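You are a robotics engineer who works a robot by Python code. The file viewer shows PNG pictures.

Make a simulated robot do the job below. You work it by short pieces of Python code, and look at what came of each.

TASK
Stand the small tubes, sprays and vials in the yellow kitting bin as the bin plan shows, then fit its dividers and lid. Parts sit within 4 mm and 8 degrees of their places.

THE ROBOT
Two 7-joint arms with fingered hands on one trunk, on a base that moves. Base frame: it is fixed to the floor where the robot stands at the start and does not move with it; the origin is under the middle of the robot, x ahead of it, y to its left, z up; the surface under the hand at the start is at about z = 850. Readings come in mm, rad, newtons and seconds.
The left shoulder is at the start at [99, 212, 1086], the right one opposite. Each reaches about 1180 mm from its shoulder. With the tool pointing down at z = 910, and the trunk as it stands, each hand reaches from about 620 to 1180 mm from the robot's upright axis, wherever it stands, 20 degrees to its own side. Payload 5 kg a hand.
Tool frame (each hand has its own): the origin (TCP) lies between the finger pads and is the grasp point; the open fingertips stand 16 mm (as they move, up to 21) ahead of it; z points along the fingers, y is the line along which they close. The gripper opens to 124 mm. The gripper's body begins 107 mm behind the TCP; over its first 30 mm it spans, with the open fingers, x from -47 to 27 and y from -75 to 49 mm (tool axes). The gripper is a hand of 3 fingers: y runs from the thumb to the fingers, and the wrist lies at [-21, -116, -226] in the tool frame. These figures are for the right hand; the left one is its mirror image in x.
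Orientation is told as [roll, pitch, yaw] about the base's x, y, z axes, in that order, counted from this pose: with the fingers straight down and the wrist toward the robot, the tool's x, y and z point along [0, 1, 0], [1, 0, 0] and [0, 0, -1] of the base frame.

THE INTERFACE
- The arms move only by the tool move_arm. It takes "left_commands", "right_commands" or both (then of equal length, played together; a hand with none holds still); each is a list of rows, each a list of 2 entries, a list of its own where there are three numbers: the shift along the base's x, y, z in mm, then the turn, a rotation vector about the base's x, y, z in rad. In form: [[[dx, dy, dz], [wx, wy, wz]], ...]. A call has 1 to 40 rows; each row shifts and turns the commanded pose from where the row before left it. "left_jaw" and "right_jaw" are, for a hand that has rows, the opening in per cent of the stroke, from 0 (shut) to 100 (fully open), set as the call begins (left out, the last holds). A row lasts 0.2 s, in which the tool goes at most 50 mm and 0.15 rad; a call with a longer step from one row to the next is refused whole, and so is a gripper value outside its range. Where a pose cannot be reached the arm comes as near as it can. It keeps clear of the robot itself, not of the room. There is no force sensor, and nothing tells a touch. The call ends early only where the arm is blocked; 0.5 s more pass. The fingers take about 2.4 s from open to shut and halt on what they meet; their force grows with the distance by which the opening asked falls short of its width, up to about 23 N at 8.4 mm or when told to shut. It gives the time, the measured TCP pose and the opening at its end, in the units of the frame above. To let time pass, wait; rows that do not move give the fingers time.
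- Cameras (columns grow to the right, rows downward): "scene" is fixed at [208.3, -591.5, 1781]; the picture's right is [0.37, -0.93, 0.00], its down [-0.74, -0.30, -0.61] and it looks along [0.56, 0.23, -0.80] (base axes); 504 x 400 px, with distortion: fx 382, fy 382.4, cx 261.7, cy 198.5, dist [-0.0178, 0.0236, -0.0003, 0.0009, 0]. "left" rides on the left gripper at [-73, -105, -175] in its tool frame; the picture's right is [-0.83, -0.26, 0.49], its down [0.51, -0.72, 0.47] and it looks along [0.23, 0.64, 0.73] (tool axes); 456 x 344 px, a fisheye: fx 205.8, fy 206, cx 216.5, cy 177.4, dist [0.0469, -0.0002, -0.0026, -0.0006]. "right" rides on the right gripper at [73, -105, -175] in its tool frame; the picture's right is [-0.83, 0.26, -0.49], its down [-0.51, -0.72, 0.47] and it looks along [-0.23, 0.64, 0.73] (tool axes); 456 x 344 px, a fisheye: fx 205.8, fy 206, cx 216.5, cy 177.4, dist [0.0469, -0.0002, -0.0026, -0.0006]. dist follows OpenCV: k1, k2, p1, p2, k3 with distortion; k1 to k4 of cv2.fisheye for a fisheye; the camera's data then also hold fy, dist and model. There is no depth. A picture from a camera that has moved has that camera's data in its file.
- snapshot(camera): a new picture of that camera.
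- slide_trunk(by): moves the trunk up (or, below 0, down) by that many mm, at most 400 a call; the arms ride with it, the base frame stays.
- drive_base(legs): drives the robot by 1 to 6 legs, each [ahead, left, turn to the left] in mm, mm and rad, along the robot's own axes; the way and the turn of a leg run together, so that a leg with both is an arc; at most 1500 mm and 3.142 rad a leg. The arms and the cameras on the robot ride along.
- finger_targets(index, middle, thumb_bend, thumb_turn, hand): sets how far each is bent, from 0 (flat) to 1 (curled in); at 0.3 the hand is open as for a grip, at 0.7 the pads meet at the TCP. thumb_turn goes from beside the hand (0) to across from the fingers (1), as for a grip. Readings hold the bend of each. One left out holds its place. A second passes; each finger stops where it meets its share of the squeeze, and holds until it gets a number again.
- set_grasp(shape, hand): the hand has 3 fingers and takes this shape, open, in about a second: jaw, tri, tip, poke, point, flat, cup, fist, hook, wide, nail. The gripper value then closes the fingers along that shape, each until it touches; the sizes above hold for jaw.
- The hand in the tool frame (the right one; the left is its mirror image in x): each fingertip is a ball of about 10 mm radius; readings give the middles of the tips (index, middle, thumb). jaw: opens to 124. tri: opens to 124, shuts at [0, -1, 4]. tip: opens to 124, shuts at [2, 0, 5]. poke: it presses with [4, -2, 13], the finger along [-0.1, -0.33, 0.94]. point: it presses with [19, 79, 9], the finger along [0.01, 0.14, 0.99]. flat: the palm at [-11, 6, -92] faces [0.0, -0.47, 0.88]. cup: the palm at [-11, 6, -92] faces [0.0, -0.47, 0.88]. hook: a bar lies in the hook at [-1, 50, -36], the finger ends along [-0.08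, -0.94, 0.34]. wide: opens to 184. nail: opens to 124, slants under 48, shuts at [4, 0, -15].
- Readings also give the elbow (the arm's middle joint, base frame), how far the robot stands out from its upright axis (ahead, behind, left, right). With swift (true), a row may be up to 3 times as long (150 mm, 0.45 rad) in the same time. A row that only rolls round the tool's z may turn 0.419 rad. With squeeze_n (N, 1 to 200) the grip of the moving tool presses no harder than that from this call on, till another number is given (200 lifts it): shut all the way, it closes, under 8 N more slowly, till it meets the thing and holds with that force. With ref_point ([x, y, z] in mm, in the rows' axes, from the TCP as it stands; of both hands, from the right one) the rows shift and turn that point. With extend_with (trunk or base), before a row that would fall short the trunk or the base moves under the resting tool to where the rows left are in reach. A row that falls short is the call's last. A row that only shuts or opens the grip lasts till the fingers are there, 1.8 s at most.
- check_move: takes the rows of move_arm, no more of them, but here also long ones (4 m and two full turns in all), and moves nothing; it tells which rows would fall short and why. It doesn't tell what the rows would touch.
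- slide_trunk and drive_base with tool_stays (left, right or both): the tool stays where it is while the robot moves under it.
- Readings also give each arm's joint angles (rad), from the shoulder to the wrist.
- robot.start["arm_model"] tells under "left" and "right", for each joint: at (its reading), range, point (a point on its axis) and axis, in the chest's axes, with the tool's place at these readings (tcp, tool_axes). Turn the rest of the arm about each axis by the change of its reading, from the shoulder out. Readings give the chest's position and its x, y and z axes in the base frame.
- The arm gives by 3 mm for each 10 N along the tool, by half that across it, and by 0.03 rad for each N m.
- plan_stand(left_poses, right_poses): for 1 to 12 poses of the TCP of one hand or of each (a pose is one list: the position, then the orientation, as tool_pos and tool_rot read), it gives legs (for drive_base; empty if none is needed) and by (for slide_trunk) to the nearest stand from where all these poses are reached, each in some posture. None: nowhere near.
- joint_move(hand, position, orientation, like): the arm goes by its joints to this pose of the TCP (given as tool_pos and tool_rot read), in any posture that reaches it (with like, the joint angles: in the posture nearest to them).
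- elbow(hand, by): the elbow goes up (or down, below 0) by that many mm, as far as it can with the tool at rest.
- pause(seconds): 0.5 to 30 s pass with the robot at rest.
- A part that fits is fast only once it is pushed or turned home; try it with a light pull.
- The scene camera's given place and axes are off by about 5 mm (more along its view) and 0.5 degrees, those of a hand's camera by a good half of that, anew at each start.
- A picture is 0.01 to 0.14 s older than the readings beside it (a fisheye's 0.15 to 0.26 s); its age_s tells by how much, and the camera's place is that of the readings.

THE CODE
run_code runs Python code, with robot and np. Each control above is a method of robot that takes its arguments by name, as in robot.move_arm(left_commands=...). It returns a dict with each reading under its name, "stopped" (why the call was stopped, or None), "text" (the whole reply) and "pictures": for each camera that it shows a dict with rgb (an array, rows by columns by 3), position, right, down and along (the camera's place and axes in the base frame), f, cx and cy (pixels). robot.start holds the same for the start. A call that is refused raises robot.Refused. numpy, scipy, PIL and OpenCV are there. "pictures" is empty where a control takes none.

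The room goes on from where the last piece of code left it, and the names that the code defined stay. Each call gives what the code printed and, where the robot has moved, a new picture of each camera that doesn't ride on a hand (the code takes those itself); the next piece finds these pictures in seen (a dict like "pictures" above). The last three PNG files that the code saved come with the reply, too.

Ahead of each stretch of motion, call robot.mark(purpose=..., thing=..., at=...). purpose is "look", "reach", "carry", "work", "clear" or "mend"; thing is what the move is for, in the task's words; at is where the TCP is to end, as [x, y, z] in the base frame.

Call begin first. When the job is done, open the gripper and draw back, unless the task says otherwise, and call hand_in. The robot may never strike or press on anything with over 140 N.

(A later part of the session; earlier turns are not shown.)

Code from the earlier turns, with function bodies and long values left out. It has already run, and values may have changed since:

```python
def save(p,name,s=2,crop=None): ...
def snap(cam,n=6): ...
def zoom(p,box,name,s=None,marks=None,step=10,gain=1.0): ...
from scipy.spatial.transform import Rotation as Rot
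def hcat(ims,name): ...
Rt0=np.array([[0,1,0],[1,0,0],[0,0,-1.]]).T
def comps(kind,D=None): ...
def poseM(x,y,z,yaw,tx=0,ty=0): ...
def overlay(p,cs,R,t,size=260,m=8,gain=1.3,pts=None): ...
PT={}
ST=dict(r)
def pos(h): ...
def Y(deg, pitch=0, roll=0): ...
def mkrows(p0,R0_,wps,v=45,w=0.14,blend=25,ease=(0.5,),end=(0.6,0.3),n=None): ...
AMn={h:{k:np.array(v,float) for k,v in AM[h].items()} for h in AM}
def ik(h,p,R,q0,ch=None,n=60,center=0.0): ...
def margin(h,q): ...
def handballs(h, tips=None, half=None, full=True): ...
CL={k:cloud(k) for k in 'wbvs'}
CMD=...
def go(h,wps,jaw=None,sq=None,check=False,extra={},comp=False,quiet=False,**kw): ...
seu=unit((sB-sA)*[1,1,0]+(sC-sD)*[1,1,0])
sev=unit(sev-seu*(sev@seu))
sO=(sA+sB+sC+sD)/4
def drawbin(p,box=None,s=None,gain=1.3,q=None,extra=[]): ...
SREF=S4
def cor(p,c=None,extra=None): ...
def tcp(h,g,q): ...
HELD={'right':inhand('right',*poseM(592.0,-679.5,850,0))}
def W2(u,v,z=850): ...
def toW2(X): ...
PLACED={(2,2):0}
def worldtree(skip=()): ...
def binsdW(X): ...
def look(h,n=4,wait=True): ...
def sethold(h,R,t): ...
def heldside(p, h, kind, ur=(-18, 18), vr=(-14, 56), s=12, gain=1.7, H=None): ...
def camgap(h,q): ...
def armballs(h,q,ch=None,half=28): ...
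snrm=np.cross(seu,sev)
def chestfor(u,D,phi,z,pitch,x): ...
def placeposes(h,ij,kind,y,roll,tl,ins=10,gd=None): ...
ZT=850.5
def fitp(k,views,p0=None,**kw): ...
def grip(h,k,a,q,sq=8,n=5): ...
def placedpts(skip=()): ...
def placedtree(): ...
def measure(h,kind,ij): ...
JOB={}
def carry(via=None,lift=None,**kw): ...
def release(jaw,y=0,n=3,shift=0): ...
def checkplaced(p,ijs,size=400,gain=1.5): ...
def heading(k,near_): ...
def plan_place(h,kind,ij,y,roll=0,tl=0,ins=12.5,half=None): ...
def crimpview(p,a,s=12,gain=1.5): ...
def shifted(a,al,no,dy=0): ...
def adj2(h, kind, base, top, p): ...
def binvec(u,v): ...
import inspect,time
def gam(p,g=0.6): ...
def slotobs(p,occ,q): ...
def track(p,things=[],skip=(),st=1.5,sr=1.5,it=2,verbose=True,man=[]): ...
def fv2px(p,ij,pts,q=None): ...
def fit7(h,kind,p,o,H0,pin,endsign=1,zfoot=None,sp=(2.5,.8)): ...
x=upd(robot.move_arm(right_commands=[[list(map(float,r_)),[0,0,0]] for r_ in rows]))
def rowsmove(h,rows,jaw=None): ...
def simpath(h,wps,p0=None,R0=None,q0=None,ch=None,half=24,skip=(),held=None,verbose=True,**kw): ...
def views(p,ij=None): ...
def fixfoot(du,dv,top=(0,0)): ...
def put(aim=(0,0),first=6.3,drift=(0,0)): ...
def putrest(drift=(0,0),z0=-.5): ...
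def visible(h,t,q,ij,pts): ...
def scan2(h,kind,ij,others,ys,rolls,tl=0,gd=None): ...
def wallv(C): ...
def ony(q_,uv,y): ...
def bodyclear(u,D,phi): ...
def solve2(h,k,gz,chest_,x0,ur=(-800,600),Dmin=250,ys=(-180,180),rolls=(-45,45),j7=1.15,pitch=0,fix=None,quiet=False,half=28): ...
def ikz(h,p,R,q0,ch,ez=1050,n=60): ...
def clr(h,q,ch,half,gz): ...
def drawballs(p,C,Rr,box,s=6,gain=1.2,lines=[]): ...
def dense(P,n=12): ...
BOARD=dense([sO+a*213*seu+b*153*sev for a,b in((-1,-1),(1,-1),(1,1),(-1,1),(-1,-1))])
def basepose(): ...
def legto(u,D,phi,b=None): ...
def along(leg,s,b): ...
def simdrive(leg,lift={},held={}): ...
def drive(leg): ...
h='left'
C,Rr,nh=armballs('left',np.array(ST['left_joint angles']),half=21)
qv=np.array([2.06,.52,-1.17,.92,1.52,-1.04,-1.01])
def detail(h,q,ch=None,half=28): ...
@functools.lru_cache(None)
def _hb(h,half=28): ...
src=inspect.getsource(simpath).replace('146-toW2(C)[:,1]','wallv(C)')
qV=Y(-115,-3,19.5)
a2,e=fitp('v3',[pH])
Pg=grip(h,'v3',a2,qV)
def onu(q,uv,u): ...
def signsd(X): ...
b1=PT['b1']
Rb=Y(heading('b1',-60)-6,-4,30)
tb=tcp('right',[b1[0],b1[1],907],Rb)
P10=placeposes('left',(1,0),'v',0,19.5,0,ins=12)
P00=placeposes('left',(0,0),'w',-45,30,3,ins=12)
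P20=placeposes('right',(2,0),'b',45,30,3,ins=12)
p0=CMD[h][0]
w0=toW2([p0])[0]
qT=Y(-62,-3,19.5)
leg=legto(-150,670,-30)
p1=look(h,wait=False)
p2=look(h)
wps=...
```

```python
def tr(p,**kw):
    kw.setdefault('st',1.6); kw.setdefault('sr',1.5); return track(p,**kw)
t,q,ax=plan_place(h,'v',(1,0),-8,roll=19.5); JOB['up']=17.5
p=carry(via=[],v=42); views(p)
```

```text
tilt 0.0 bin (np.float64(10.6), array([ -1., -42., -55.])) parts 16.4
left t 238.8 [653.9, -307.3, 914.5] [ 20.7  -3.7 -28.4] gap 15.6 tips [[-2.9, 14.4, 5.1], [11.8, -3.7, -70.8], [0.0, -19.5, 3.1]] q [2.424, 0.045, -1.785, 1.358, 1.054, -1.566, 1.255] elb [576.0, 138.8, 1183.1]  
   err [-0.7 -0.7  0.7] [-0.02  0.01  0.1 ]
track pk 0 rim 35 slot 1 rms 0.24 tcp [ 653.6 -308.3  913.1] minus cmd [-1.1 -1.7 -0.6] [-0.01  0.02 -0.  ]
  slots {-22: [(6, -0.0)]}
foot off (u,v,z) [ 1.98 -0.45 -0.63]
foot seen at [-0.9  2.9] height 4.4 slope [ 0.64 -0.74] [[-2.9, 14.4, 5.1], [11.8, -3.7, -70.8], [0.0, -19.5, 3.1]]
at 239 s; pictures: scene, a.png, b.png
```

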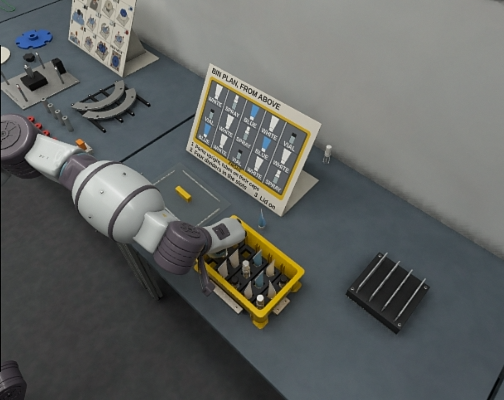

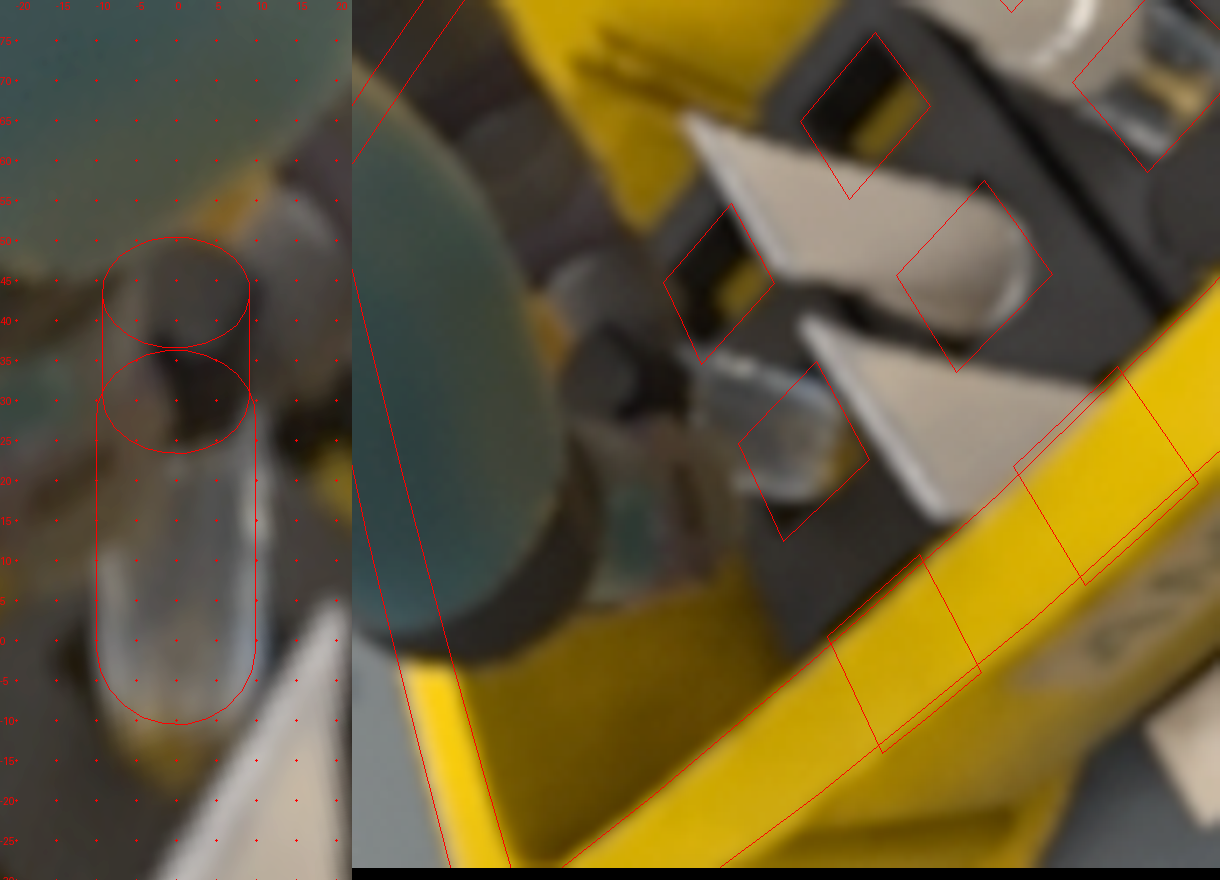

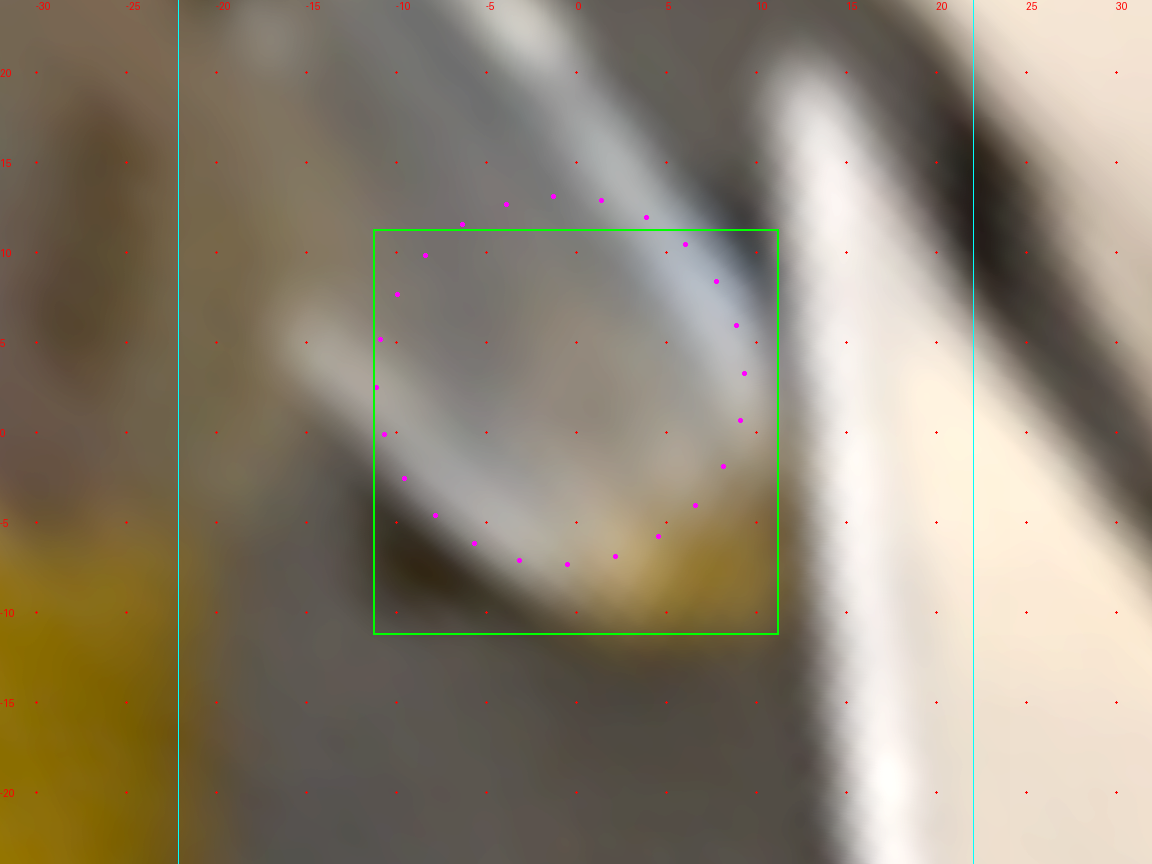

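```python
def sightput(img,h0,slope,depth=3.):
    # img: foot centre seen in the foam picture, h0: its height; bring it down the line of sight to the pocket's centre
    h=JOB['h']; img=np.array(img,float); s=np.array(slope,float); tips0=np.array(ST[h+'_fingertips']); z0=(JOB['p']['true'][0][2]+pos(h)[2])/2-CMD[h][0][2]
    a=h0*.5; b=h0-a+.5; V=lambda uv,z: binvec(*uv)+[0,0,z]
    rowsmove(h,[V(-img-s*a,-a),V(-s*b,-b),V(s*.5,0)-JOB['ax']*(depth-.5)])
    dz=pos(h)[2]-CMD[h][0][2]; dt=np.abs(np.array(ST[h+'_fingertips'])-tips0)[[0,2]].max(); JOB['rest']=12.5-depth
    print('dz',round(dz,1),'was',round(z0,1),'tips',ST[h+'_fingertips'],ST[h+'_finger_gap']); return dz-z0<1.8 and dt<2.1
ok=sightput((0,1.8),3.75,(.64,-.74))
p=measure(h,'v',(1,0)); views(p)
```

```text
dz -0.6 was -0.0 tips [[-2.9, 14.4, 5.1], [11.8, -3.7, -70.8], [0.0, -19.5, 3.1]] 15.6
track pk 0 rim 35 slot 1 rms 0.27 tcp [ 655.  -305.9  906.9] minus cmd [-1.4 -1.1 -0.1] [ 0.    0.04 -0.  ]
  slots {-22: [(6, 0.0)]}
foot seen at [ 0.4 -1.3] height -1.8 slope [ 0.65 -0.77] [[-2.9, 14.4, 5.1], [11.8, -3.7, -70.8], [0.0, -19.5, 3.1]]
at 241 s; pictures: scene, a.png, b.png
```

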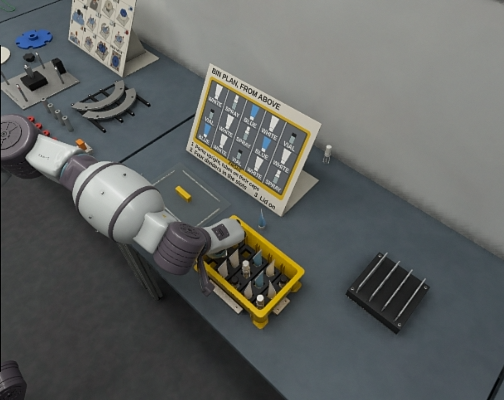

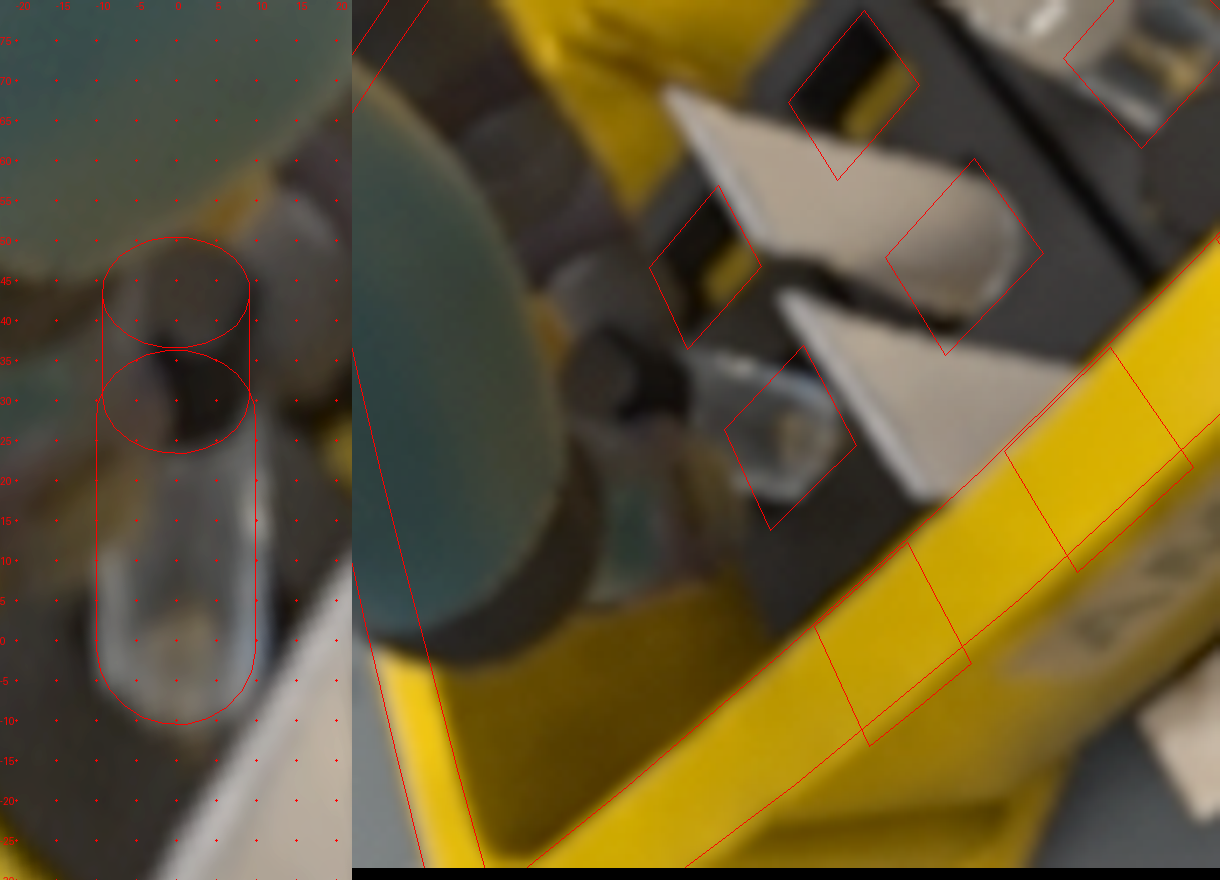

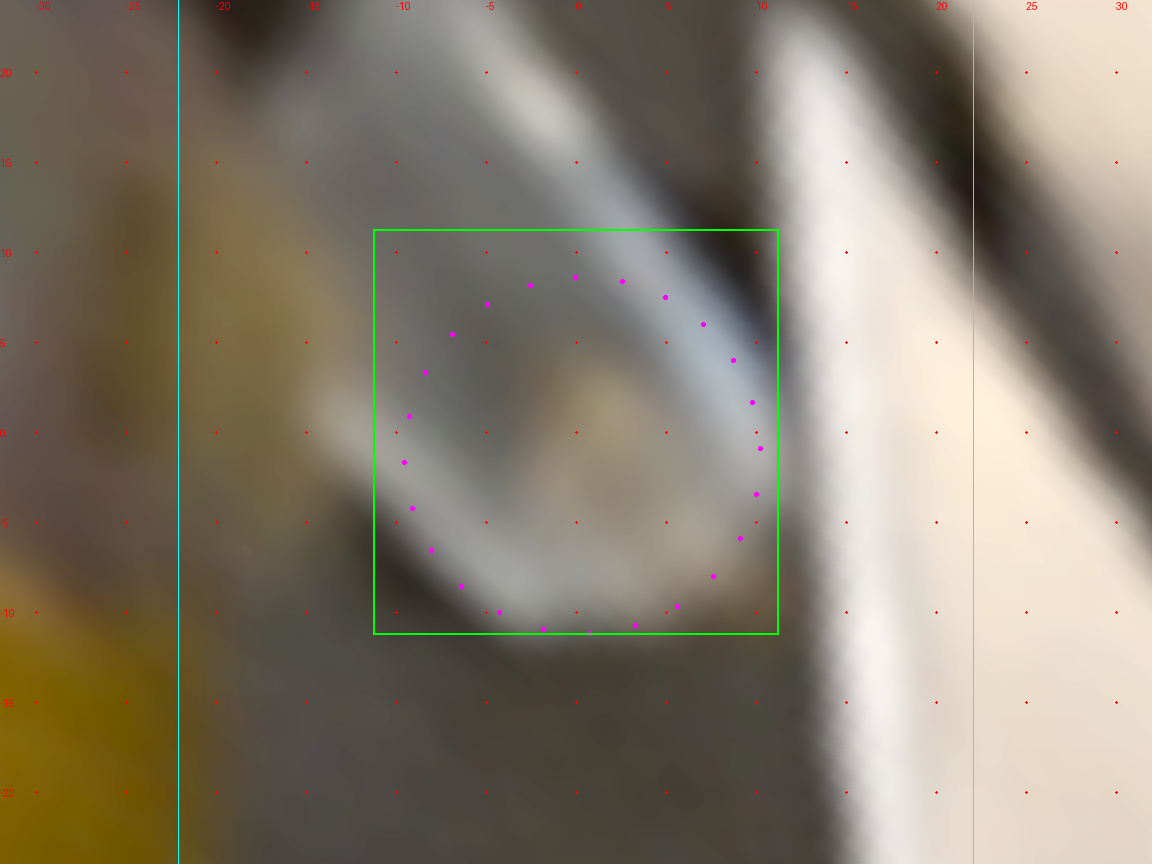

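```python
JOB['rest']=10
ok=putrest(z0=-.3); assert ok
release(19,y=0,n=3,shift=-1.2)
p=look(h); tr(p,things=placedpts(),skip=list(PLACED)); checkplaced(p,[(1,0),(1,1),(1,2)],size=420).save('a.png'); drawbin(p).save('b.png')
# stand and grip for the white tube behind the board
best=[]
for u,D,phi in [(-560,317,-60),(-560,280,-60),(-600,280,-60),(-600,260,-55),(-650,260,-60),(-520,290,-65)]:
    ch=chestfor(u,D,phi,1099,36,82); o=[]
    for ro in (18,22,26,30,34):
        for hd in (-120,-125,-130,-135,-140):
            for pi in (-4,):
                R=Y(hd,pi,ro); t=tcp(h,[PT['w6'][0],PT['w6'][1],907],R); c=[]
                for dz in (0,20):
                    q,e,pts=ikz(h,t+[0,0,dz],R,qv,ch,ez=1110); c.append(clr(h,q,ch,24,907) if e<2 else -99)
                o.append((round(min(c)),ro,hd,round(q[6],2),round(margin(h,q),2),detail(h,q,ch,24)))
    print((u,D,phi),bodyclear(u,D,phi).min().round()); [print('   ',str(x).replace('np.float64','')) for x in sorted(o)[::-1][:3]]
```

```text
after rest: dz 0.6 tips [[-2.9, 14.4, 5.1], [11.8, -3.7, -70.8], [0.0, -19.5, 3.1]] 15.6
left t 242.6 [654.9, -304.0, 896.8] [ 20.7  -3.7 -28.4] gap 23.3 tips [[-2.2, 20.7, 4.7], [12.2, -5.6, -66.6], [-1.5, -22.3, 4.1]] q [2.403, 0.049, -1.792, 1.365, 1.037, -1.559, 1.269] elb [581.4, 136.1, 1168.9]  
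   err [-0.4  0.2 -0.1] None
track pk 1 rim 42 slot 2 rms 0.31 tcp [ 653.  -305.6  968.3] minus cmd [-2.3 -1.4  0.3] [-0.01  0.04  0.  ]
  slots {-22: [(54, 0.0)], 66: [(-18, 0.3)]}
(-560, 317, -60) 127.0
    (5, 34, -140, (-1.28), (0.71), 'board f67 c42 a5 wall f24 c44 a15')
    (3, 30, -140, (-1.29), (0.71), 'board f69 c43 a5 wall f24 c35 a3')
    (-2, 34, -135, (-1.1), (0.71), 'board f65 c28 a-1 wall f26 c52 a28')
(-560, 280, -60) 98.0
    (14, 34, -140, (-1.14), (0.71), 'board f67 c42 a14 wall f25 c44 a14')
    (7, 30, -135, (-0.99), (0.71), 'board f68 c29 a7 wall f26 c43 a15')
    (2, 30, -140, (-1.16), (0.71), 'board f69 c43 a15 wall f24 c36 a2')
(-600, 280, -60) 124.0
    (13, 34, -140, (-1.16), (0.71), 'board f67 c42 a12 wall f24 c44 a14')
    (5, 30, -135, (-1.02), (0.71), 'board f68 c29 a6 wall f26 c43 a15')
    (2, 30, -140, (-1.19), (0.71), 'board f69 c43 a13 wall f24 c35 a2')
(-600, 260, -55) 111.0
    (14, 34, -140, (-1.13), (0.72), 'board f67 c42 a14 wall f24 c44 a14')
    (7, 30, -135, (-0.99), (0.72), 'board f68 c29 a7 wall f26 c43 a15')
    (2, 30, -140, (-1.16), (0.72), 'board f69 c43 a15 wall f24 c36 a2')
(-650, 260, -60) 140.0
    (14, 34, -140, (-1.13), (0.71), 'board f67 c42 a14 wall f24 c44 a14')
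    (7, 30, -135, (-0.99), (0.72), 'board f68 c29 a7 wall f26 c43 a15')
    (2, 30, -140, (-1.16), (0.72), 'board f69 c43 a15 wall f24 c35 a2')
(-520, 290, -65) 68.0
    (14, 34, -140, (-1.14), (0.7), 'board f67 c42 a14 wall f24 c44 a14')
    (7, 30, -135, (-0.99), (0.7), 'board f68 c29 a7 wall f26 c43 a15')
    (2, 30, -140, (-1.16), (0.7), 'board f69 c43 a16 wall f24 c35 a2')
at 245 s; pictures: scene, a.png, b.png
```

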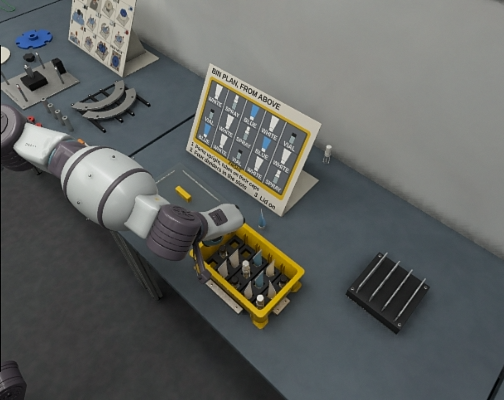

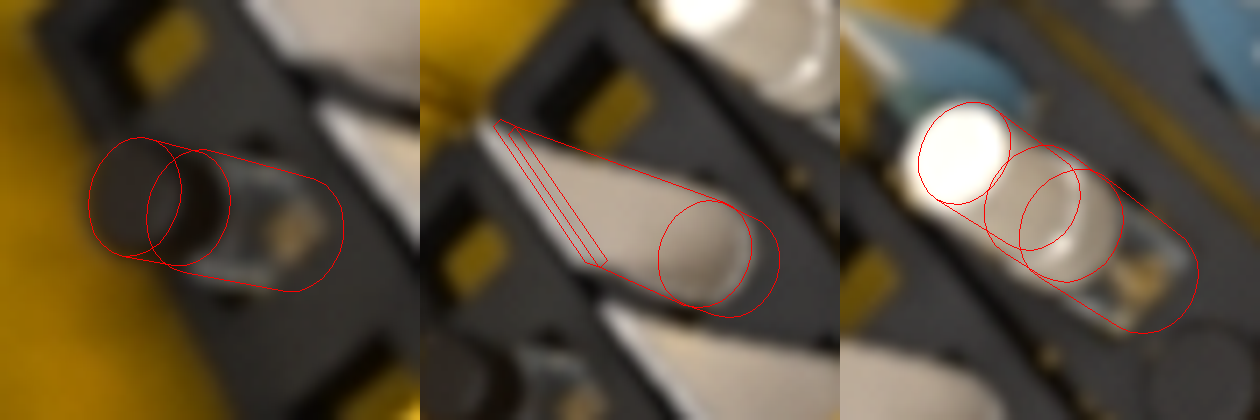

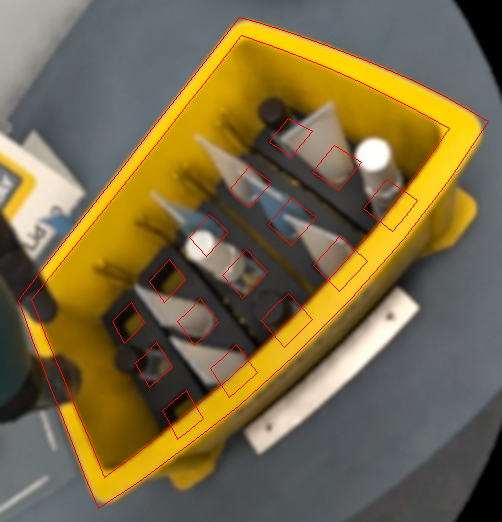

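```python
for u,D,phi in [(-580,270,-60),(-600,240,-60)]:
    ch=chestfor(u,D,phi,1099,36,82); o=[]
    for ro in (32,34,36,38,40):
        for hd in (-138,-141,-144,-147):
            for pi in (-4,-7):
                R=Y(hd,pi,ro); t=tcp(h,[PT['w6'][0],PT['w6'][1],907],R); c=[]
                for dz in (20,0):
                    q,e,pts=ikz(h,t+[0,0,dz],R,qv,ch,ez=1130); c.append(clr(h,q,ch,24,907) if e<2 else -99)
                o.append((round(min(c)),ro,hd,pi,round(q[6],2),round(margin(h,q),2),detail(h,q,ch,24)))
    print((u,D,phi),bodyclear(u,D,phi).min().round()); [print('   ',str(x).replace('np.float64','')) for x in sorted(o)[::-1][:7]]
for tl in (0,3): scan2('left','w',(0,0),[],(-55,-50,-45,-40,-35),(32,36,40),tl=tl)
leg=legto(-590,260,-60); print(leg); simdrive(leg,lift={'left':45})
```

```text
(-580, 270, -60) 103.0
    (15, 40, -144, -7, (-1.35), (0.64), 'board f73 c52 a19 wall f23 c47 a16')
    (15, 38, -144, -4, (-1.3), (0.64), 'board f75 c50 a16 wall f23 c46 a15')
    (14, 34, -138, -7, (-1.12), (0.64), 'board f78 c39 a14 wall f25 c44 a15')
    (13, 36, -141, -7, (-1.24), (0.64), 'board f77 c46 a18 wall f24 c44 a13')
    (12, 40, -147, -4, (-1.42), (0.64), 'board f75 c57 a21 wall f22 c45 a12')
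    (12, 36, -141, -4, (-1.18), (0.65), 'board f76 c43 a12 wall f24 c47 a17')
    (12, 34, -141, -4, (-1.2), (0.65), 'board f77 c44 a16 wall f24 c43 a11')
(-600, 240, -60) 93.0
    (14, 40, -144, -7, (-1.21), (0.64), 'board f73 c52 a18 wall f23 c47 a15')
    (14, 38, -144, -4, (-1.17), (0.65), 'board f75 c50 a15 wall f23 c46 a14')
    (13, 34, -138, -7, (-1.0), (0.65), 'board f78 c39 a14 wall f25 c44 a14')
    (13, 32, -138, -4, (-0.99), (0.65), 'board f77 c37 a14 wall f25 c43 a13')
    (12, 36, -141, -7, (-1.11), (0.65), 'board f77 c46 a18 wall f24 c44 a12')
    (11, 40, -147, -4, (-1.29), (0.64), 'board f75 c57 a20 wall f22 c45 a11')
    (11, 36, -141, -4, (-1.06), (0.65), 'board f76 c43 a11 wall f24 c47 a16')
left w (0, 0) tl 0 (yaw: bin/parts/vis)
   32  -55: -0/ 20/5  -50:  2/ 19/7  -45:  4/ 18/7  -40:  3/ 17/7  -35:  1/ 17/8
   36  -55:  0/ 20/4  -50:  2/ 19/5  -45:  4/ 18/5  -40:  4/ 17/6  -35:  2/ 16/8
   40  -55:  1/ 18/2  -50:  3/ 18/5  -45:  4/ 17/5  -40:  4/ 17/6  -35:  2/ 16/7
left w (0, 0) tl 3 (yaw: bin/parts/vis)
   32  -55:  2/ 18/4  -50:  4/ 17/5  -45:  6/ 16/6  -40:  6/ 16/6  -35:  4/ 15/8
   36  -55:  3/ 17/3  -50:  5/ 17/5  -45:  6/ 16/5  -40:  6/ 15/6  -35:  4/ 15/7
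   40  -55:  3/ 15/1  -50:  5/ 16/3  -45:  6/ 15/4  -40:  6/ 15/6  -35:  4/ 14/7
[196.1, 583.4, -0.5192]
0.0 u -147 D 675 phi -30 legs 455 left sign 227 bin 68 things 138 wall 465 low 997 right sign 679 bin 334 things 470 wall 813 low 1004
0.12 u -213 D 637 phi -33 legs 407 left sign 212 bin 65 things 127 wall 449 low 997 right sign 666 bin 320 things 479 wall 824 low 1004
0.25 u -277 D 594 phi -37 legs 353 left sign 195 bin 65 things 118 wall 431 low 997 right sign 653 bin 307 things 485 wall 833 low 1004
0.38 u -338 D 547 phi -41 legs 299 left sign 178 bin 67 things 111 wall 413 low 997 right sign 640 bin 296 things 490 wall 838 low 1004
0.5 u -396 D 496 phi -45 legs 248 left sign 161 bin 69 things 105 wall 395 low 997 right sign 627 bin 287 things 492 wall 840 low 1004
0.62 u -450 D 442 phi -48 legs 202 left sign 143 bin 72 things 99 wall 375 low 997 right sign 613 bin 280 things 495 wall 840 low 1004
0.75 u -501 D 384 phi -52 legs 164 left sign 125 bin 77 things 97 wall 356 low 997 right sign 599 bin 275 things 498 wall 837 low 1004
0.88 u -548 D 323 phi -56 legs 131 left sign 107 bin 87 things 98 wall 336 low 997 right sign 584 bin 270 things 501 wall 832 low 1004
1.0 u -590 D 259 phi -60 legs 102 left sign 88 bin 100 things 89 wall 291 low 997 right sign 570 bin 263 things 486 wall 825 low 1004
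at 245 s; pictures: none, as the robot has not moved
```

```python
h='left'; p0=CMD[h][0]; aw=PT['w6']
qW=Y(-138.5,-5,33); tW=tcp(h,[aw[0],aw[1],ZT+56.5],qW)
robot.mark(purpose='reach',thing='white tube',at=tW.tolist())
go(h,[(p0+[0,0,45],None)],v=30,ease=(.6,),end=(.6,))
drive(legto(-590,262,-60))
print(toW2([CMD[h][0]]))
E=W2(-345,75,945)
wps=[(W2(-250,-330,1013),Y(-100,-4,25)),(W2(-390,-130,990),qW),(E,qW)]
q1=simpath(h,wps,half=28,blend=60); go(h,wps,check=True,v=48,blend=60)
wps2=[(W2(-250,95,934),qW),(tW+[0,0,21],qW),(tW,qW)]
q2=simpath(h,wps2,p0=E,R0=qW,q0=q1,half=28,skip=['w6']); print(detail(h,q2,half=28))
```

```text
left t 245.5 [654.2, -303.0, 1013.0] [ 20.7  -3.7 -28.5] gap 23.5 tips [[-1.9, 21.0, 5.1], [12.9, -5.0, -57.3], [0.7, -22.4, 3.4]] q [2.519, 0.052, -1.712, 1.325, 1.126, -1.625, 1.159] elb [565.6, 145.4, 1227.4]  
   err [-1.1  1.2  0. ] [-0.02  0.01  0.04]
time_s: 251.1 None
base [529.2  527.8   -1.05] expected [527.968 526.029  -1.047] u -592 D 260 phi -60.2
left read [ 833.3 -291.5 1013.3] carried along [ 831.8 -292.3 1013. ] [-0.05  0.2   0.14]
right read [ 263.2 -297.5 1019.5] carried along [ 261.7 -298.5 1018.5] [ 0.08  0.01 -0.06]
[570.4, 452.0, 1096.6] [[0.4013, -0.6997, -0.5911], [0.8674, 0.4975, 0.0001], [0.2941, -0.5128, 0.8066]]
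[[  67.92994185 -205.95306019 1013.3       ]]
{'sign': (79.0, 0.83), 'wall': (32.0, 0.98), 'bin': (103.0, 0.0), 'things': (80.0, 0.83), 'placed': (186.0, 0.0), 'held': (99.0, 0.0), 'margin': (0.01, 0.5), '-err': (-0.0, 0.41)} q [ 2.03  1.24 -1.25  1.77  1.81 -0.86 -1.1 ] cam (41, 100) elb [1238.  599. 1064.]
18 every row is in reach
{'sign': (14.0, 0.91), 'wall': (12.0, 0.35), 'bin': (336.0, 0.96), 'things': (18.0, 0.91), 'placed': (423.0, 0.96), 'held': (99.0, 0.0), 'margin': (0.75, 0.0), '-err': (-0.0, 0.87)} q [ 2.03  0.6  -1.23  1.24  1.55 -0.87 -1.01] cam (39, 100) elb [1177.  309. 1027.]
board f77 c39 a14 wall f23 c43 a13
at 251 s; pictures: scene
```

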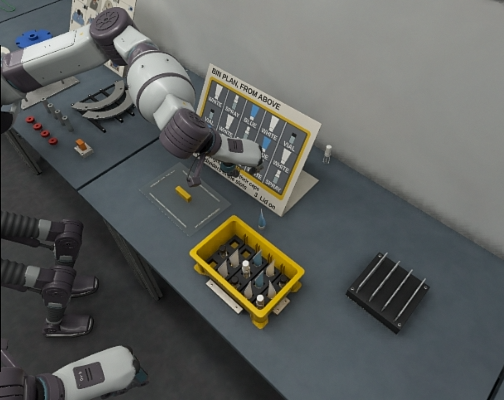

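```python
def nbsd(X):
    w=toW2(X); d=(-75+(np.clip(w[:,2],850,1113)-850)*.58-w[:,1])*.865
    return np.sqrt(np.maximum(d,0)**2+np.maximum(w[:,0]+735,0)**2+np.maximum(w[:,2]-1113,0)**2)
src=inspect.getsource(simpath).replace("(pt.query(C)[0]-Rr).min(),hc","(pt.query(C)[0]-Rr).min(),(nbsd(C)-Rr).min(),hc").replace("'placed','held'","'placed','nb','held'"); exec(src)
wps=[(W2(-250,-250,1013),Y(-105,-4,26)),(W2(-370,-120,990),qW),(E,qW)]
q1=simpath(h,wps,half=28,blend=60); x=go(h,wps,check=True,v=48,blend=60)
assert 'every row' in x['text']
go(h,wps,jaw=28,v=44,blend=60)
print(detail(h,np.array(ST['left_joint angles']),half=28))
pE2=look(h); drawballs(pE2,C[:0],Rr[:0],(0,0,456,344),s=3,gain=1.3,lines=[BOARD,dense([W2(-450,141.5),W2(300,141.5)],30),dense([W2(-168,14,853),W2(-168,-42,1060)])]).save('a.png')
a2,e=fitp('w6',[pE2]); print(a2,np.degrees(a2[2]),e,aw)
overlay(pE2,comps('w'),*poseM(a2[0],a2[1],ZT,a2[2]),size=600,m=10,gain=1.4).save('b.png')
wps2=[(W2(-250,95,934),qW),(tW+[0,0,21],qW),(tW,qW)]
q2=simpath(h,wps2,half=28,skip=['w6']); print(detail(h,q2,half=28))
```

```text
Traceback (most recent call last):
  File "code155", line 4, in <module>
    src=inspect.getsource(simpath).replace("(pt.query(C)[0]-Rr).min(),hc","(pt.query(C)[0]-Rr).min(),(nbsd(C)-Rr).min(),hc").replace("'placed','held'","'placed','nb','held'"); exec(src)
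        ~~~~~~~~~~~~~~~~~^^^^^^^^^
OSError: could not get source code
at 251 s; pictures: none, as the robot has not moved
```

```python
def simpath(h,wps,p0=None,R0=None,q0=None,ch=None,half=24,skip=(),held=None,verbose=True,**kw):
    p0=CMD[h][0] if p0 is None else p0; R0=CMD[h][1] if R0 is None else R0; q=np.array(ST[h+'_joint angles'] if q0 is None else q0,float)
    rows=mkrows(p0,R0,wps,v=15,w=.06,**kw); p=np.array(p0,float); R=R0; tree=worldtree(skip); pt=placedtree(); out=[]; Ch,Rh=handballs(h,half=half)
    for d,w in rows:
        p=p+d; R=Rot.from_rotvec(w)*R; q,e,pts=ik(h,p,R,q,ch,n=12,center=.01)
        C,Rr,nh=armballs(h,q,ch,half); Xh=Ch@(R.as_matrix()@Rt0).T+p; C=np.vstack([Xh,C[nh:]]); Rr=np.concatenate([Rh,Rr[nh:]])
        if held: X=CL[held]@(R.as_matrix()@Rt0@HELD[h][0]).T+p+R.as_matrix()@Rt0@HELD[h][1]; hc=min(signsd(X).min(),tree.query(X)[0].min(),wallv(X).min())
        else: hc=99
        out.append([(signsd(C)-Rr).min(),(wallv(C)-Rr).min(),(binsdW(C)-Rr).min(),(tree.query(C)[0]-Rr).min(),(pt.query(C)[0]-Rr).min(),(nbsd(C)-Rr).min(),hc,margin(h,q),-e])
    out=np.array(out)
    if verbose: print({n:(round(float(out[:,i].min()),2 if n=='margin' else 0),round(int(out[:,i].argmin())/len(out),2)) for i,n in enumerate(['sign','wall','bin','things','placed','nb','held','margin','-err'])},'q',q.round(2),'cam',camgap(h,q),'elb',pts[3].round())
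    return q
wps=[(W2(-250,-250,1013),Y(-105,-4,26)),(W2(-370,-120,990),qW),(E,qW)]
q1=simpath(h,wps,half=28,blend=60); x=go(h,wps,check=True,v=48,blend=60)
assert 'every row' in x['text']
```

```text
{'sign': (70.0, 0.79), 'wall': (32.0, 0.98), 'bin': (105.0, 0.0), 'things': (71.0, 0.79), 'placed': (187.0, 0.0), 'nb': (25.0, 0.98), 'held': (99.0, 0.0), 'margin': (0.11, 0.5), '-err': (-0.0, 0.46)} q [ 2.22  1.25 -1.48  1.77  1.88 -0.8  -1.12] cam (35, 102) elb [1238.  603. 1091.]
17 every row is in reach
at 251 s; pictures: scene
```

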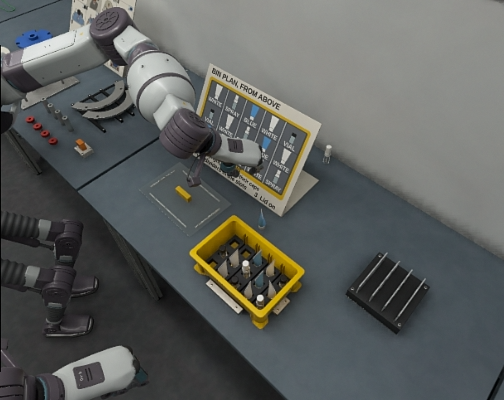

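```python
qs=cor(SREF); ps=snap('scene'); zoom(SREF,(60,0,170,90),'a.png',s=10,gain=1.1)
print([onu(qs,uv,-762).round() for uv in ((122,77),(127,46),(131,24),(135,3))])
for mid,E in ((W2(-360,-120,990),W2(-335,35,950)),(W2(-345,-130,990),W2(-325,30,950))):
    wps=[(W2(-250,-250,1013),Y(-105,-4,26)),(mid,Y(-128,-5,31)),(E,qW),(W2(-240,88,934),qW)]
    q1=simpath(h,wps,half=28,blend=50)
```

```text
[array([-762.,  -75.,  851.]), array([-762.,  -14.,  961.]), array([-762.,   28., 1034.]), array([-762.,   67., 1100.])]
{'sign': (49.0, 0.88), 'wall': (19.0, 0.98), 'bin': (105.0, 0.0), 'things': (52.0, 0.88), 'placed': (187.0, 0.0), 'nb': (41.0, 0.98), 'held': (99.0, 0.0), 'margin': (0.12, 0.46), '-err': (-0.0, 0.54)} q [ 2.2   1.04 -1.48  1.63  1.79 -0.77 -1.04] cam (31, 103) elb [1240.  502. 1086.]
{'sign': (42.0, 0.73), 'wall': (19.0, 0.98), 'bin': (105.0, 0.0), 'things': (42.0, 0.73), 'placed': (187.0, 0.0), 'nb': (41.0, 0.98), 'held': (99.0, 0.0), 'margin': (0.12, 0.47), '-err': (-0.0, 0.04)} q [ 2.2   1.04 -1.48  1.63  1.79 -0.77 -1.04] cam (31, 103) elb [1240.  502. 1086.]
at 251 s; pictures: a.png
```

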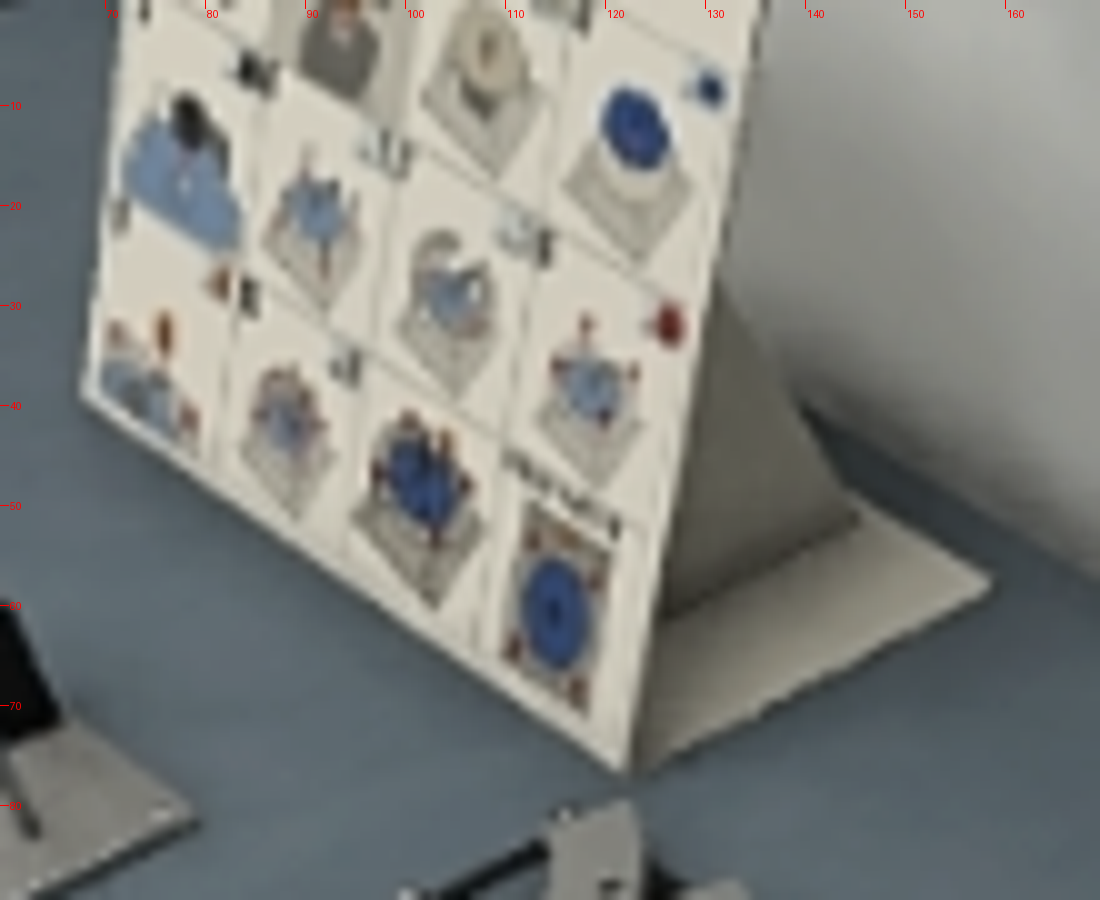

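```python
x=go(h,wps,check=True,v=42,blend=50); assert 'every row' in x['text']
go(h,wps,jaw=28,v=42,blend=50,end=(.8,.6,.4,.2))
q_now=np.array(ST['left_joint angles']); print(detail(h,q_now,half=28)); C,Rr,nh=armballs(h,q_now); print('nb',(nbsd(C)-Rr).min())
pE2=look(h); drawballs(pE2,C[:0],Rr[:0],(0,0,456,344),s=3,gain=1.3,lines=[BOARD,dense([W2(-450,141.5),W2(300,141.5)],30),dense([W2(-168,14,853),W2(-168,-42,1060)])]).save('a.png')
a2,e=fitp('w6',[pE2]); print(a2,np.degrees(a2[2]),e,aw)
overlay(pE2,comps('w'),*poseM(a2[0],a2[1],ZT,a2[2]),size=600,m=10,gain=1.4).save('b.png')
wps2=[(W2(-160,95,934),qW),(tW+[0,0,21],qW),(tW,qW)]
q2=simpath(h,wps2,half=28,skip=['w6']); print(detail(h,q2,half=28))
```

```text
19 every row is in reach
left t 255.5 [1218.1, -107.0, 933.0] [  33.2   -5.  -138.6] gap 33.3 tips [[-0.9, 27.2, 5.6], [13.3, -4.6, -57.0], [0.2, -28.1, 2.5]] q [2.344, 1.037, -1.684, 1.625, 1.888, -0.688, -1.079] elb [1237.9, 503.2, 1118.9]  
   err [ 1.4 -0.8 -1. ] [-0.12 -0.13 -0.08]
board f65 c67 a87 wall f27 c48 a18
nb 49.963005268583785
[1152.15056664 -291.7872579     4.48833019  850.5       ] 257.16237686172514 1.637992476301378 [1153.12996227 -295.28461419    1.55036222  850.5       ]
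{'sign': (15.0, 0.88), 'wall': (12.0, 0.38), 'bin': (336.0, 0.94), 'things': (19.0, 0.88), 'placed': (423.0, 0.94), 'nb': (51.0, 0.0), 'held': (99.0, 0.0), 'margin': (0.63, 0.0), '-err': (-0.0, 0.31)} q [ 2.24  0.63 -1.6   1.24  1.82 -0.68 -1.04] cam (22, 105) elb [1184.  315. 1099.]
board f77 c39 a14 wall f23 c43 a13
at 256 s; pictures: scene, a.png, b.png
```

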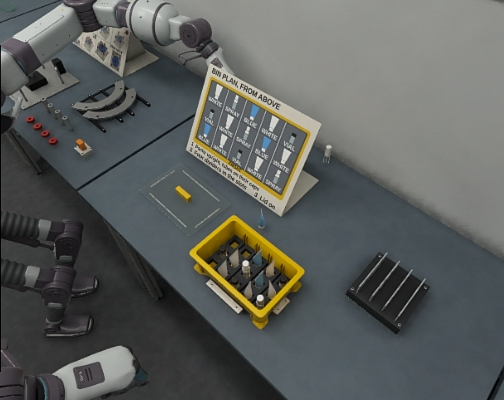

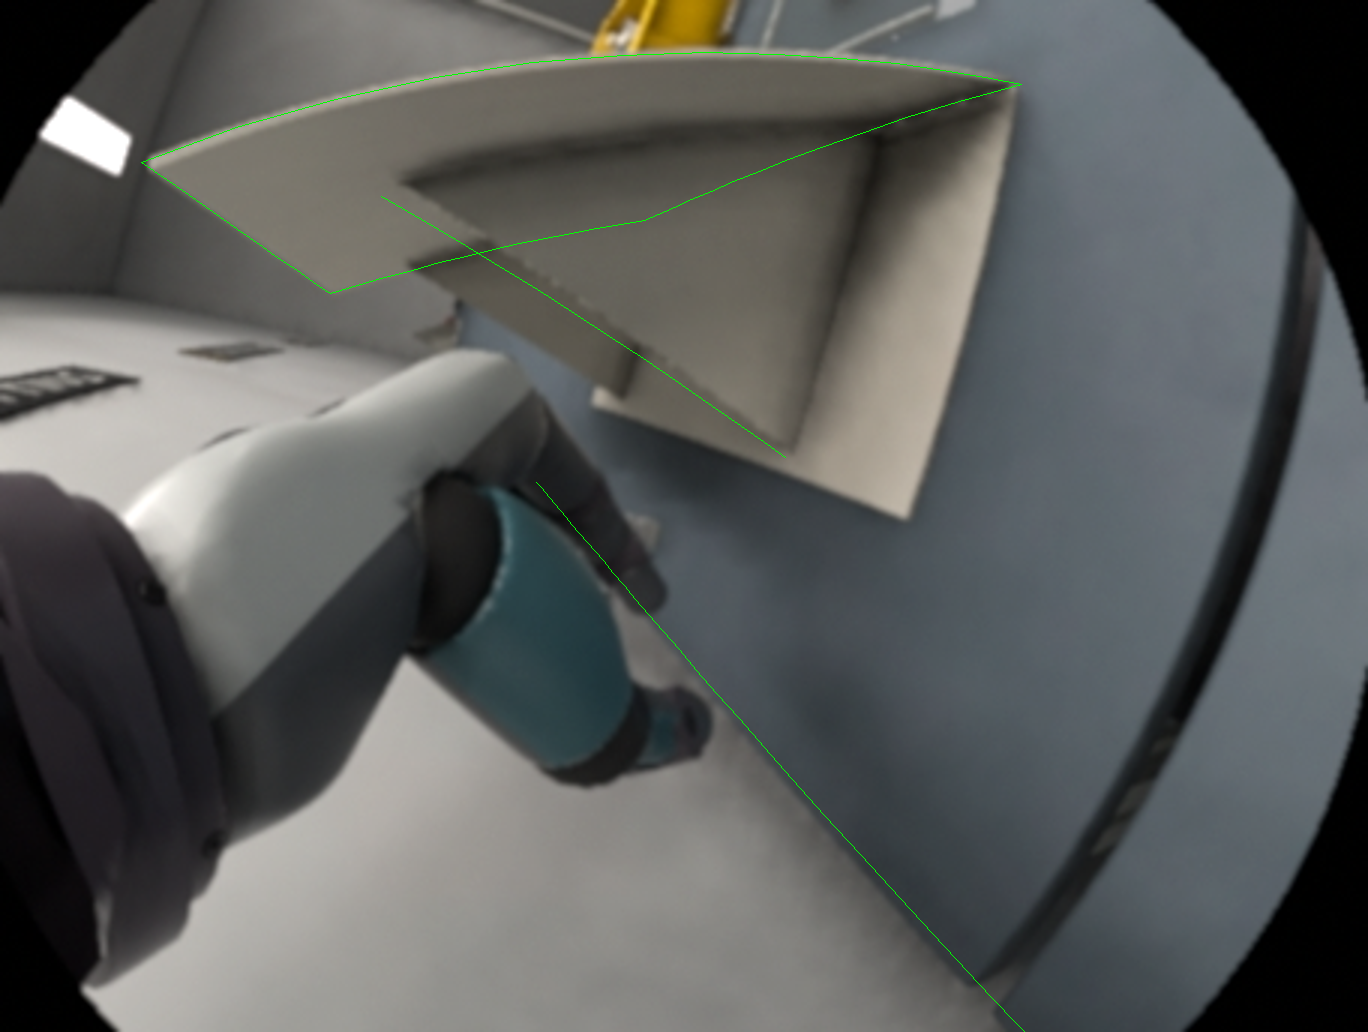

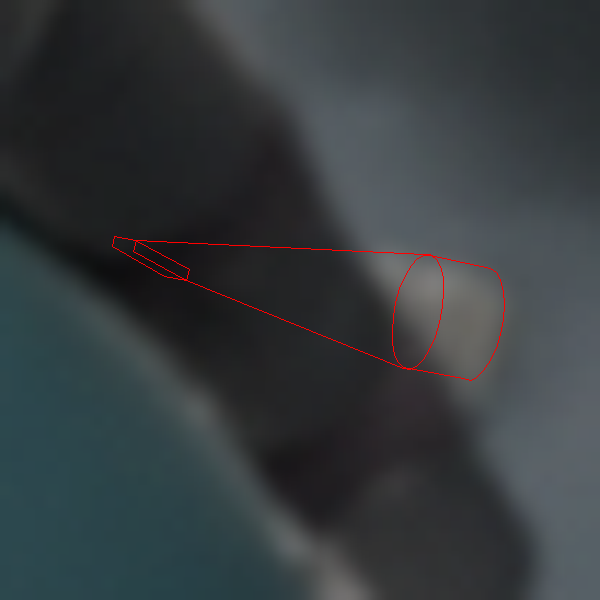

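```python
aw=np.array([1152.5,-293.,np.radians(89),ZT]); PT['w6']=aw; tW=tcp(h,[aw[0],aw[1],ZT+56.5],qW)
go(h,[(W2(-160,92,933),qW),(tW+[0,0,21],qW)],v=30,blend=40,end=(.7,.45,.2))
print(detail(h,np.array(ST['left_joint angles']),half=28))
pH=look(h); a2,e=fitp('w6',[pH]); print(a2,np.degrees(a2[2]),e,aw)
hcat([overlay(pH,comps('w'),*poseM(a2[0],a2[1],ZT,a2[2]),size=600,m=14,gain=1.6),crimpview(pH,a2,gain=1.6)],'a.png'); save(gam(pH,.8),'b.png',s=2.6)
```

```text
left t 258.3 [1152.1, -291.9, 932.2] [  33.2   -5.1 -138.5] gap 33.3 tips [[-0.9, 27.2, 5.6], [13.3, -4.6, -57.0], [0.2, -28.1, 2.5]] q [2.297, 0.63, -1.665, 1.241, 1.881, -0.668, -1.047] elb [1181.3, 318.9, 1123.2]  
   err [1.  0.5 0.2] [-0.2  -0.04 -0.03]
board f65 c38 a14 wall f25 c45 a15
[1155.7209173  -292.60529344    1.52273814  850.5       ] 87.24646859305143 5.9522005365802535 [1152.5        -293.            1.55334303  850.5       ]
at 259 s; pictures: scene, a.png, b.png
```

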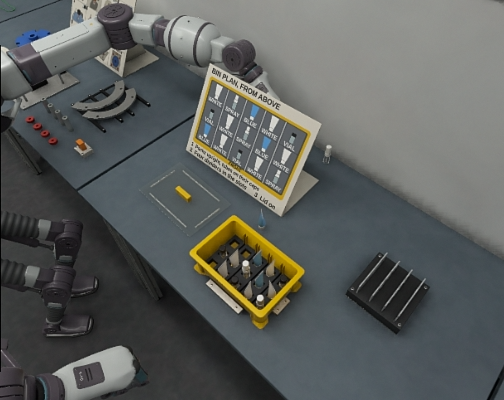

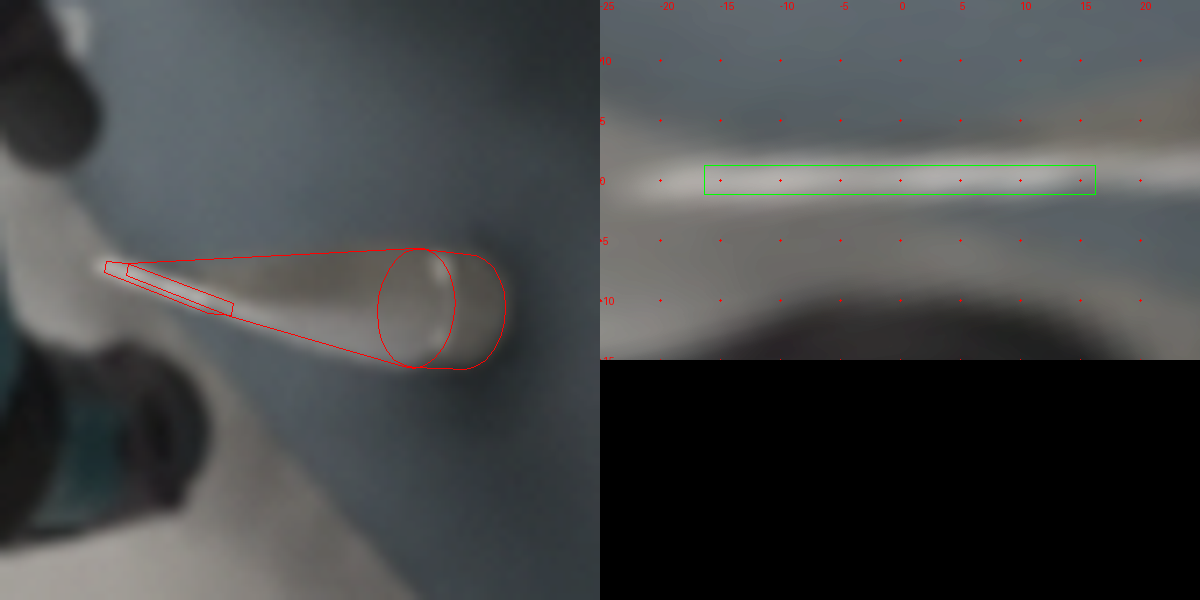

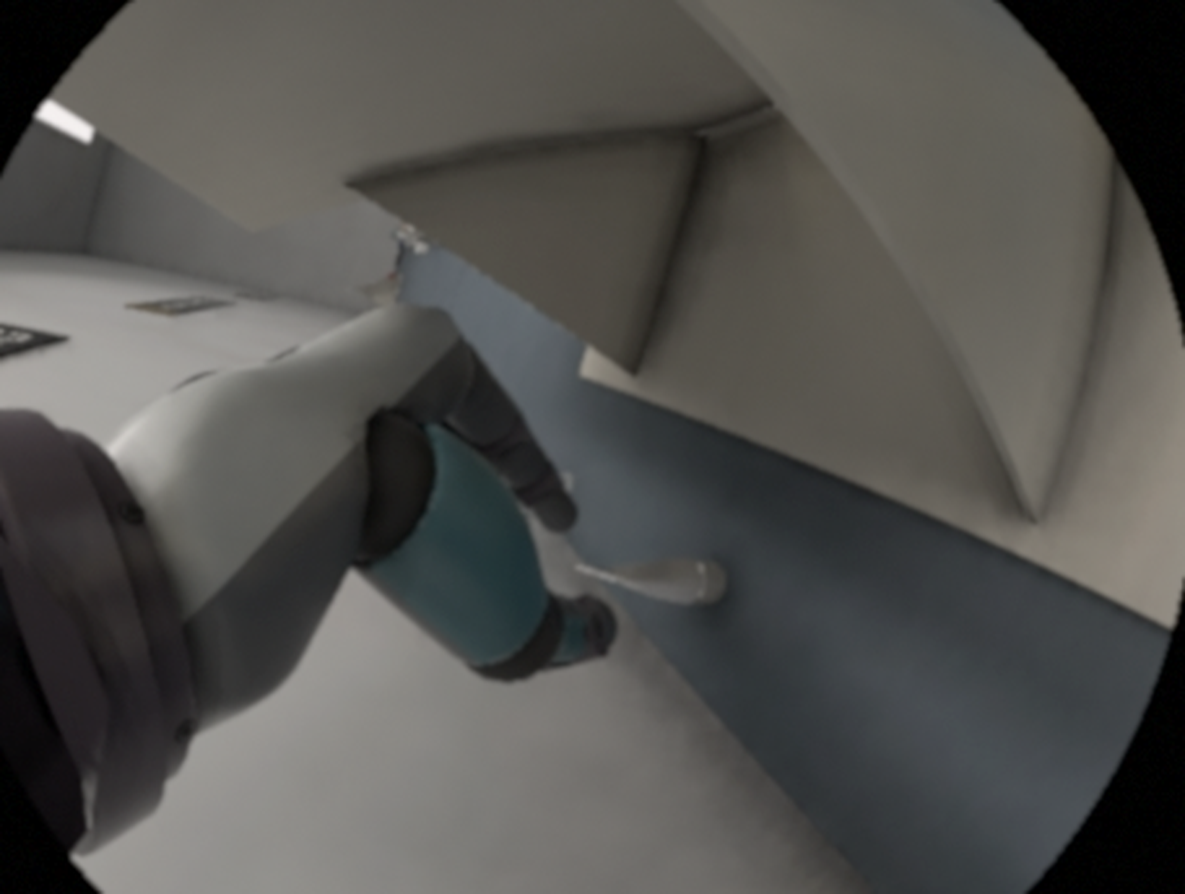

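```python
a3=shifted(a2,-1.5,0)
Pg=grip(h,'w6',a3,qW,n=6)
sethold(h,*poseM(a3[0],a3[1],ZT,np.radians(-138.5-90-7+360)))
print(detail(h,np.array(ST['left_joint angles']),half=13))
heldside(gam(Pg,.75),h,'w',ur=(-30,30),vr=(-25,80),s=9,gain=1.3).save('a.png'); zoom(gam(Pg,.75),(185,185,295,265),'b.png',s=10,gain=1.3)
```

```text
left t 262.3 [1153.6, -291.9, 910.0] [  33.3   -5.1 -138.5] gap 0.0 tips [[-3.3, 5.9, 4.8], [13.3, -3.6, -70.3], [-0.4, -18.0, 4.1]] q [2.283, 0.632, -1.682, 1.243, 1.888, -0.641, -1.061] elb [1185.1, 315.3, 1115.8]  
   err [-0.7  1.6 -1. ]
board f78 c42 a15 wall f29 c43 a12
at 262 s; pictures: scene, a.png, b.png
```

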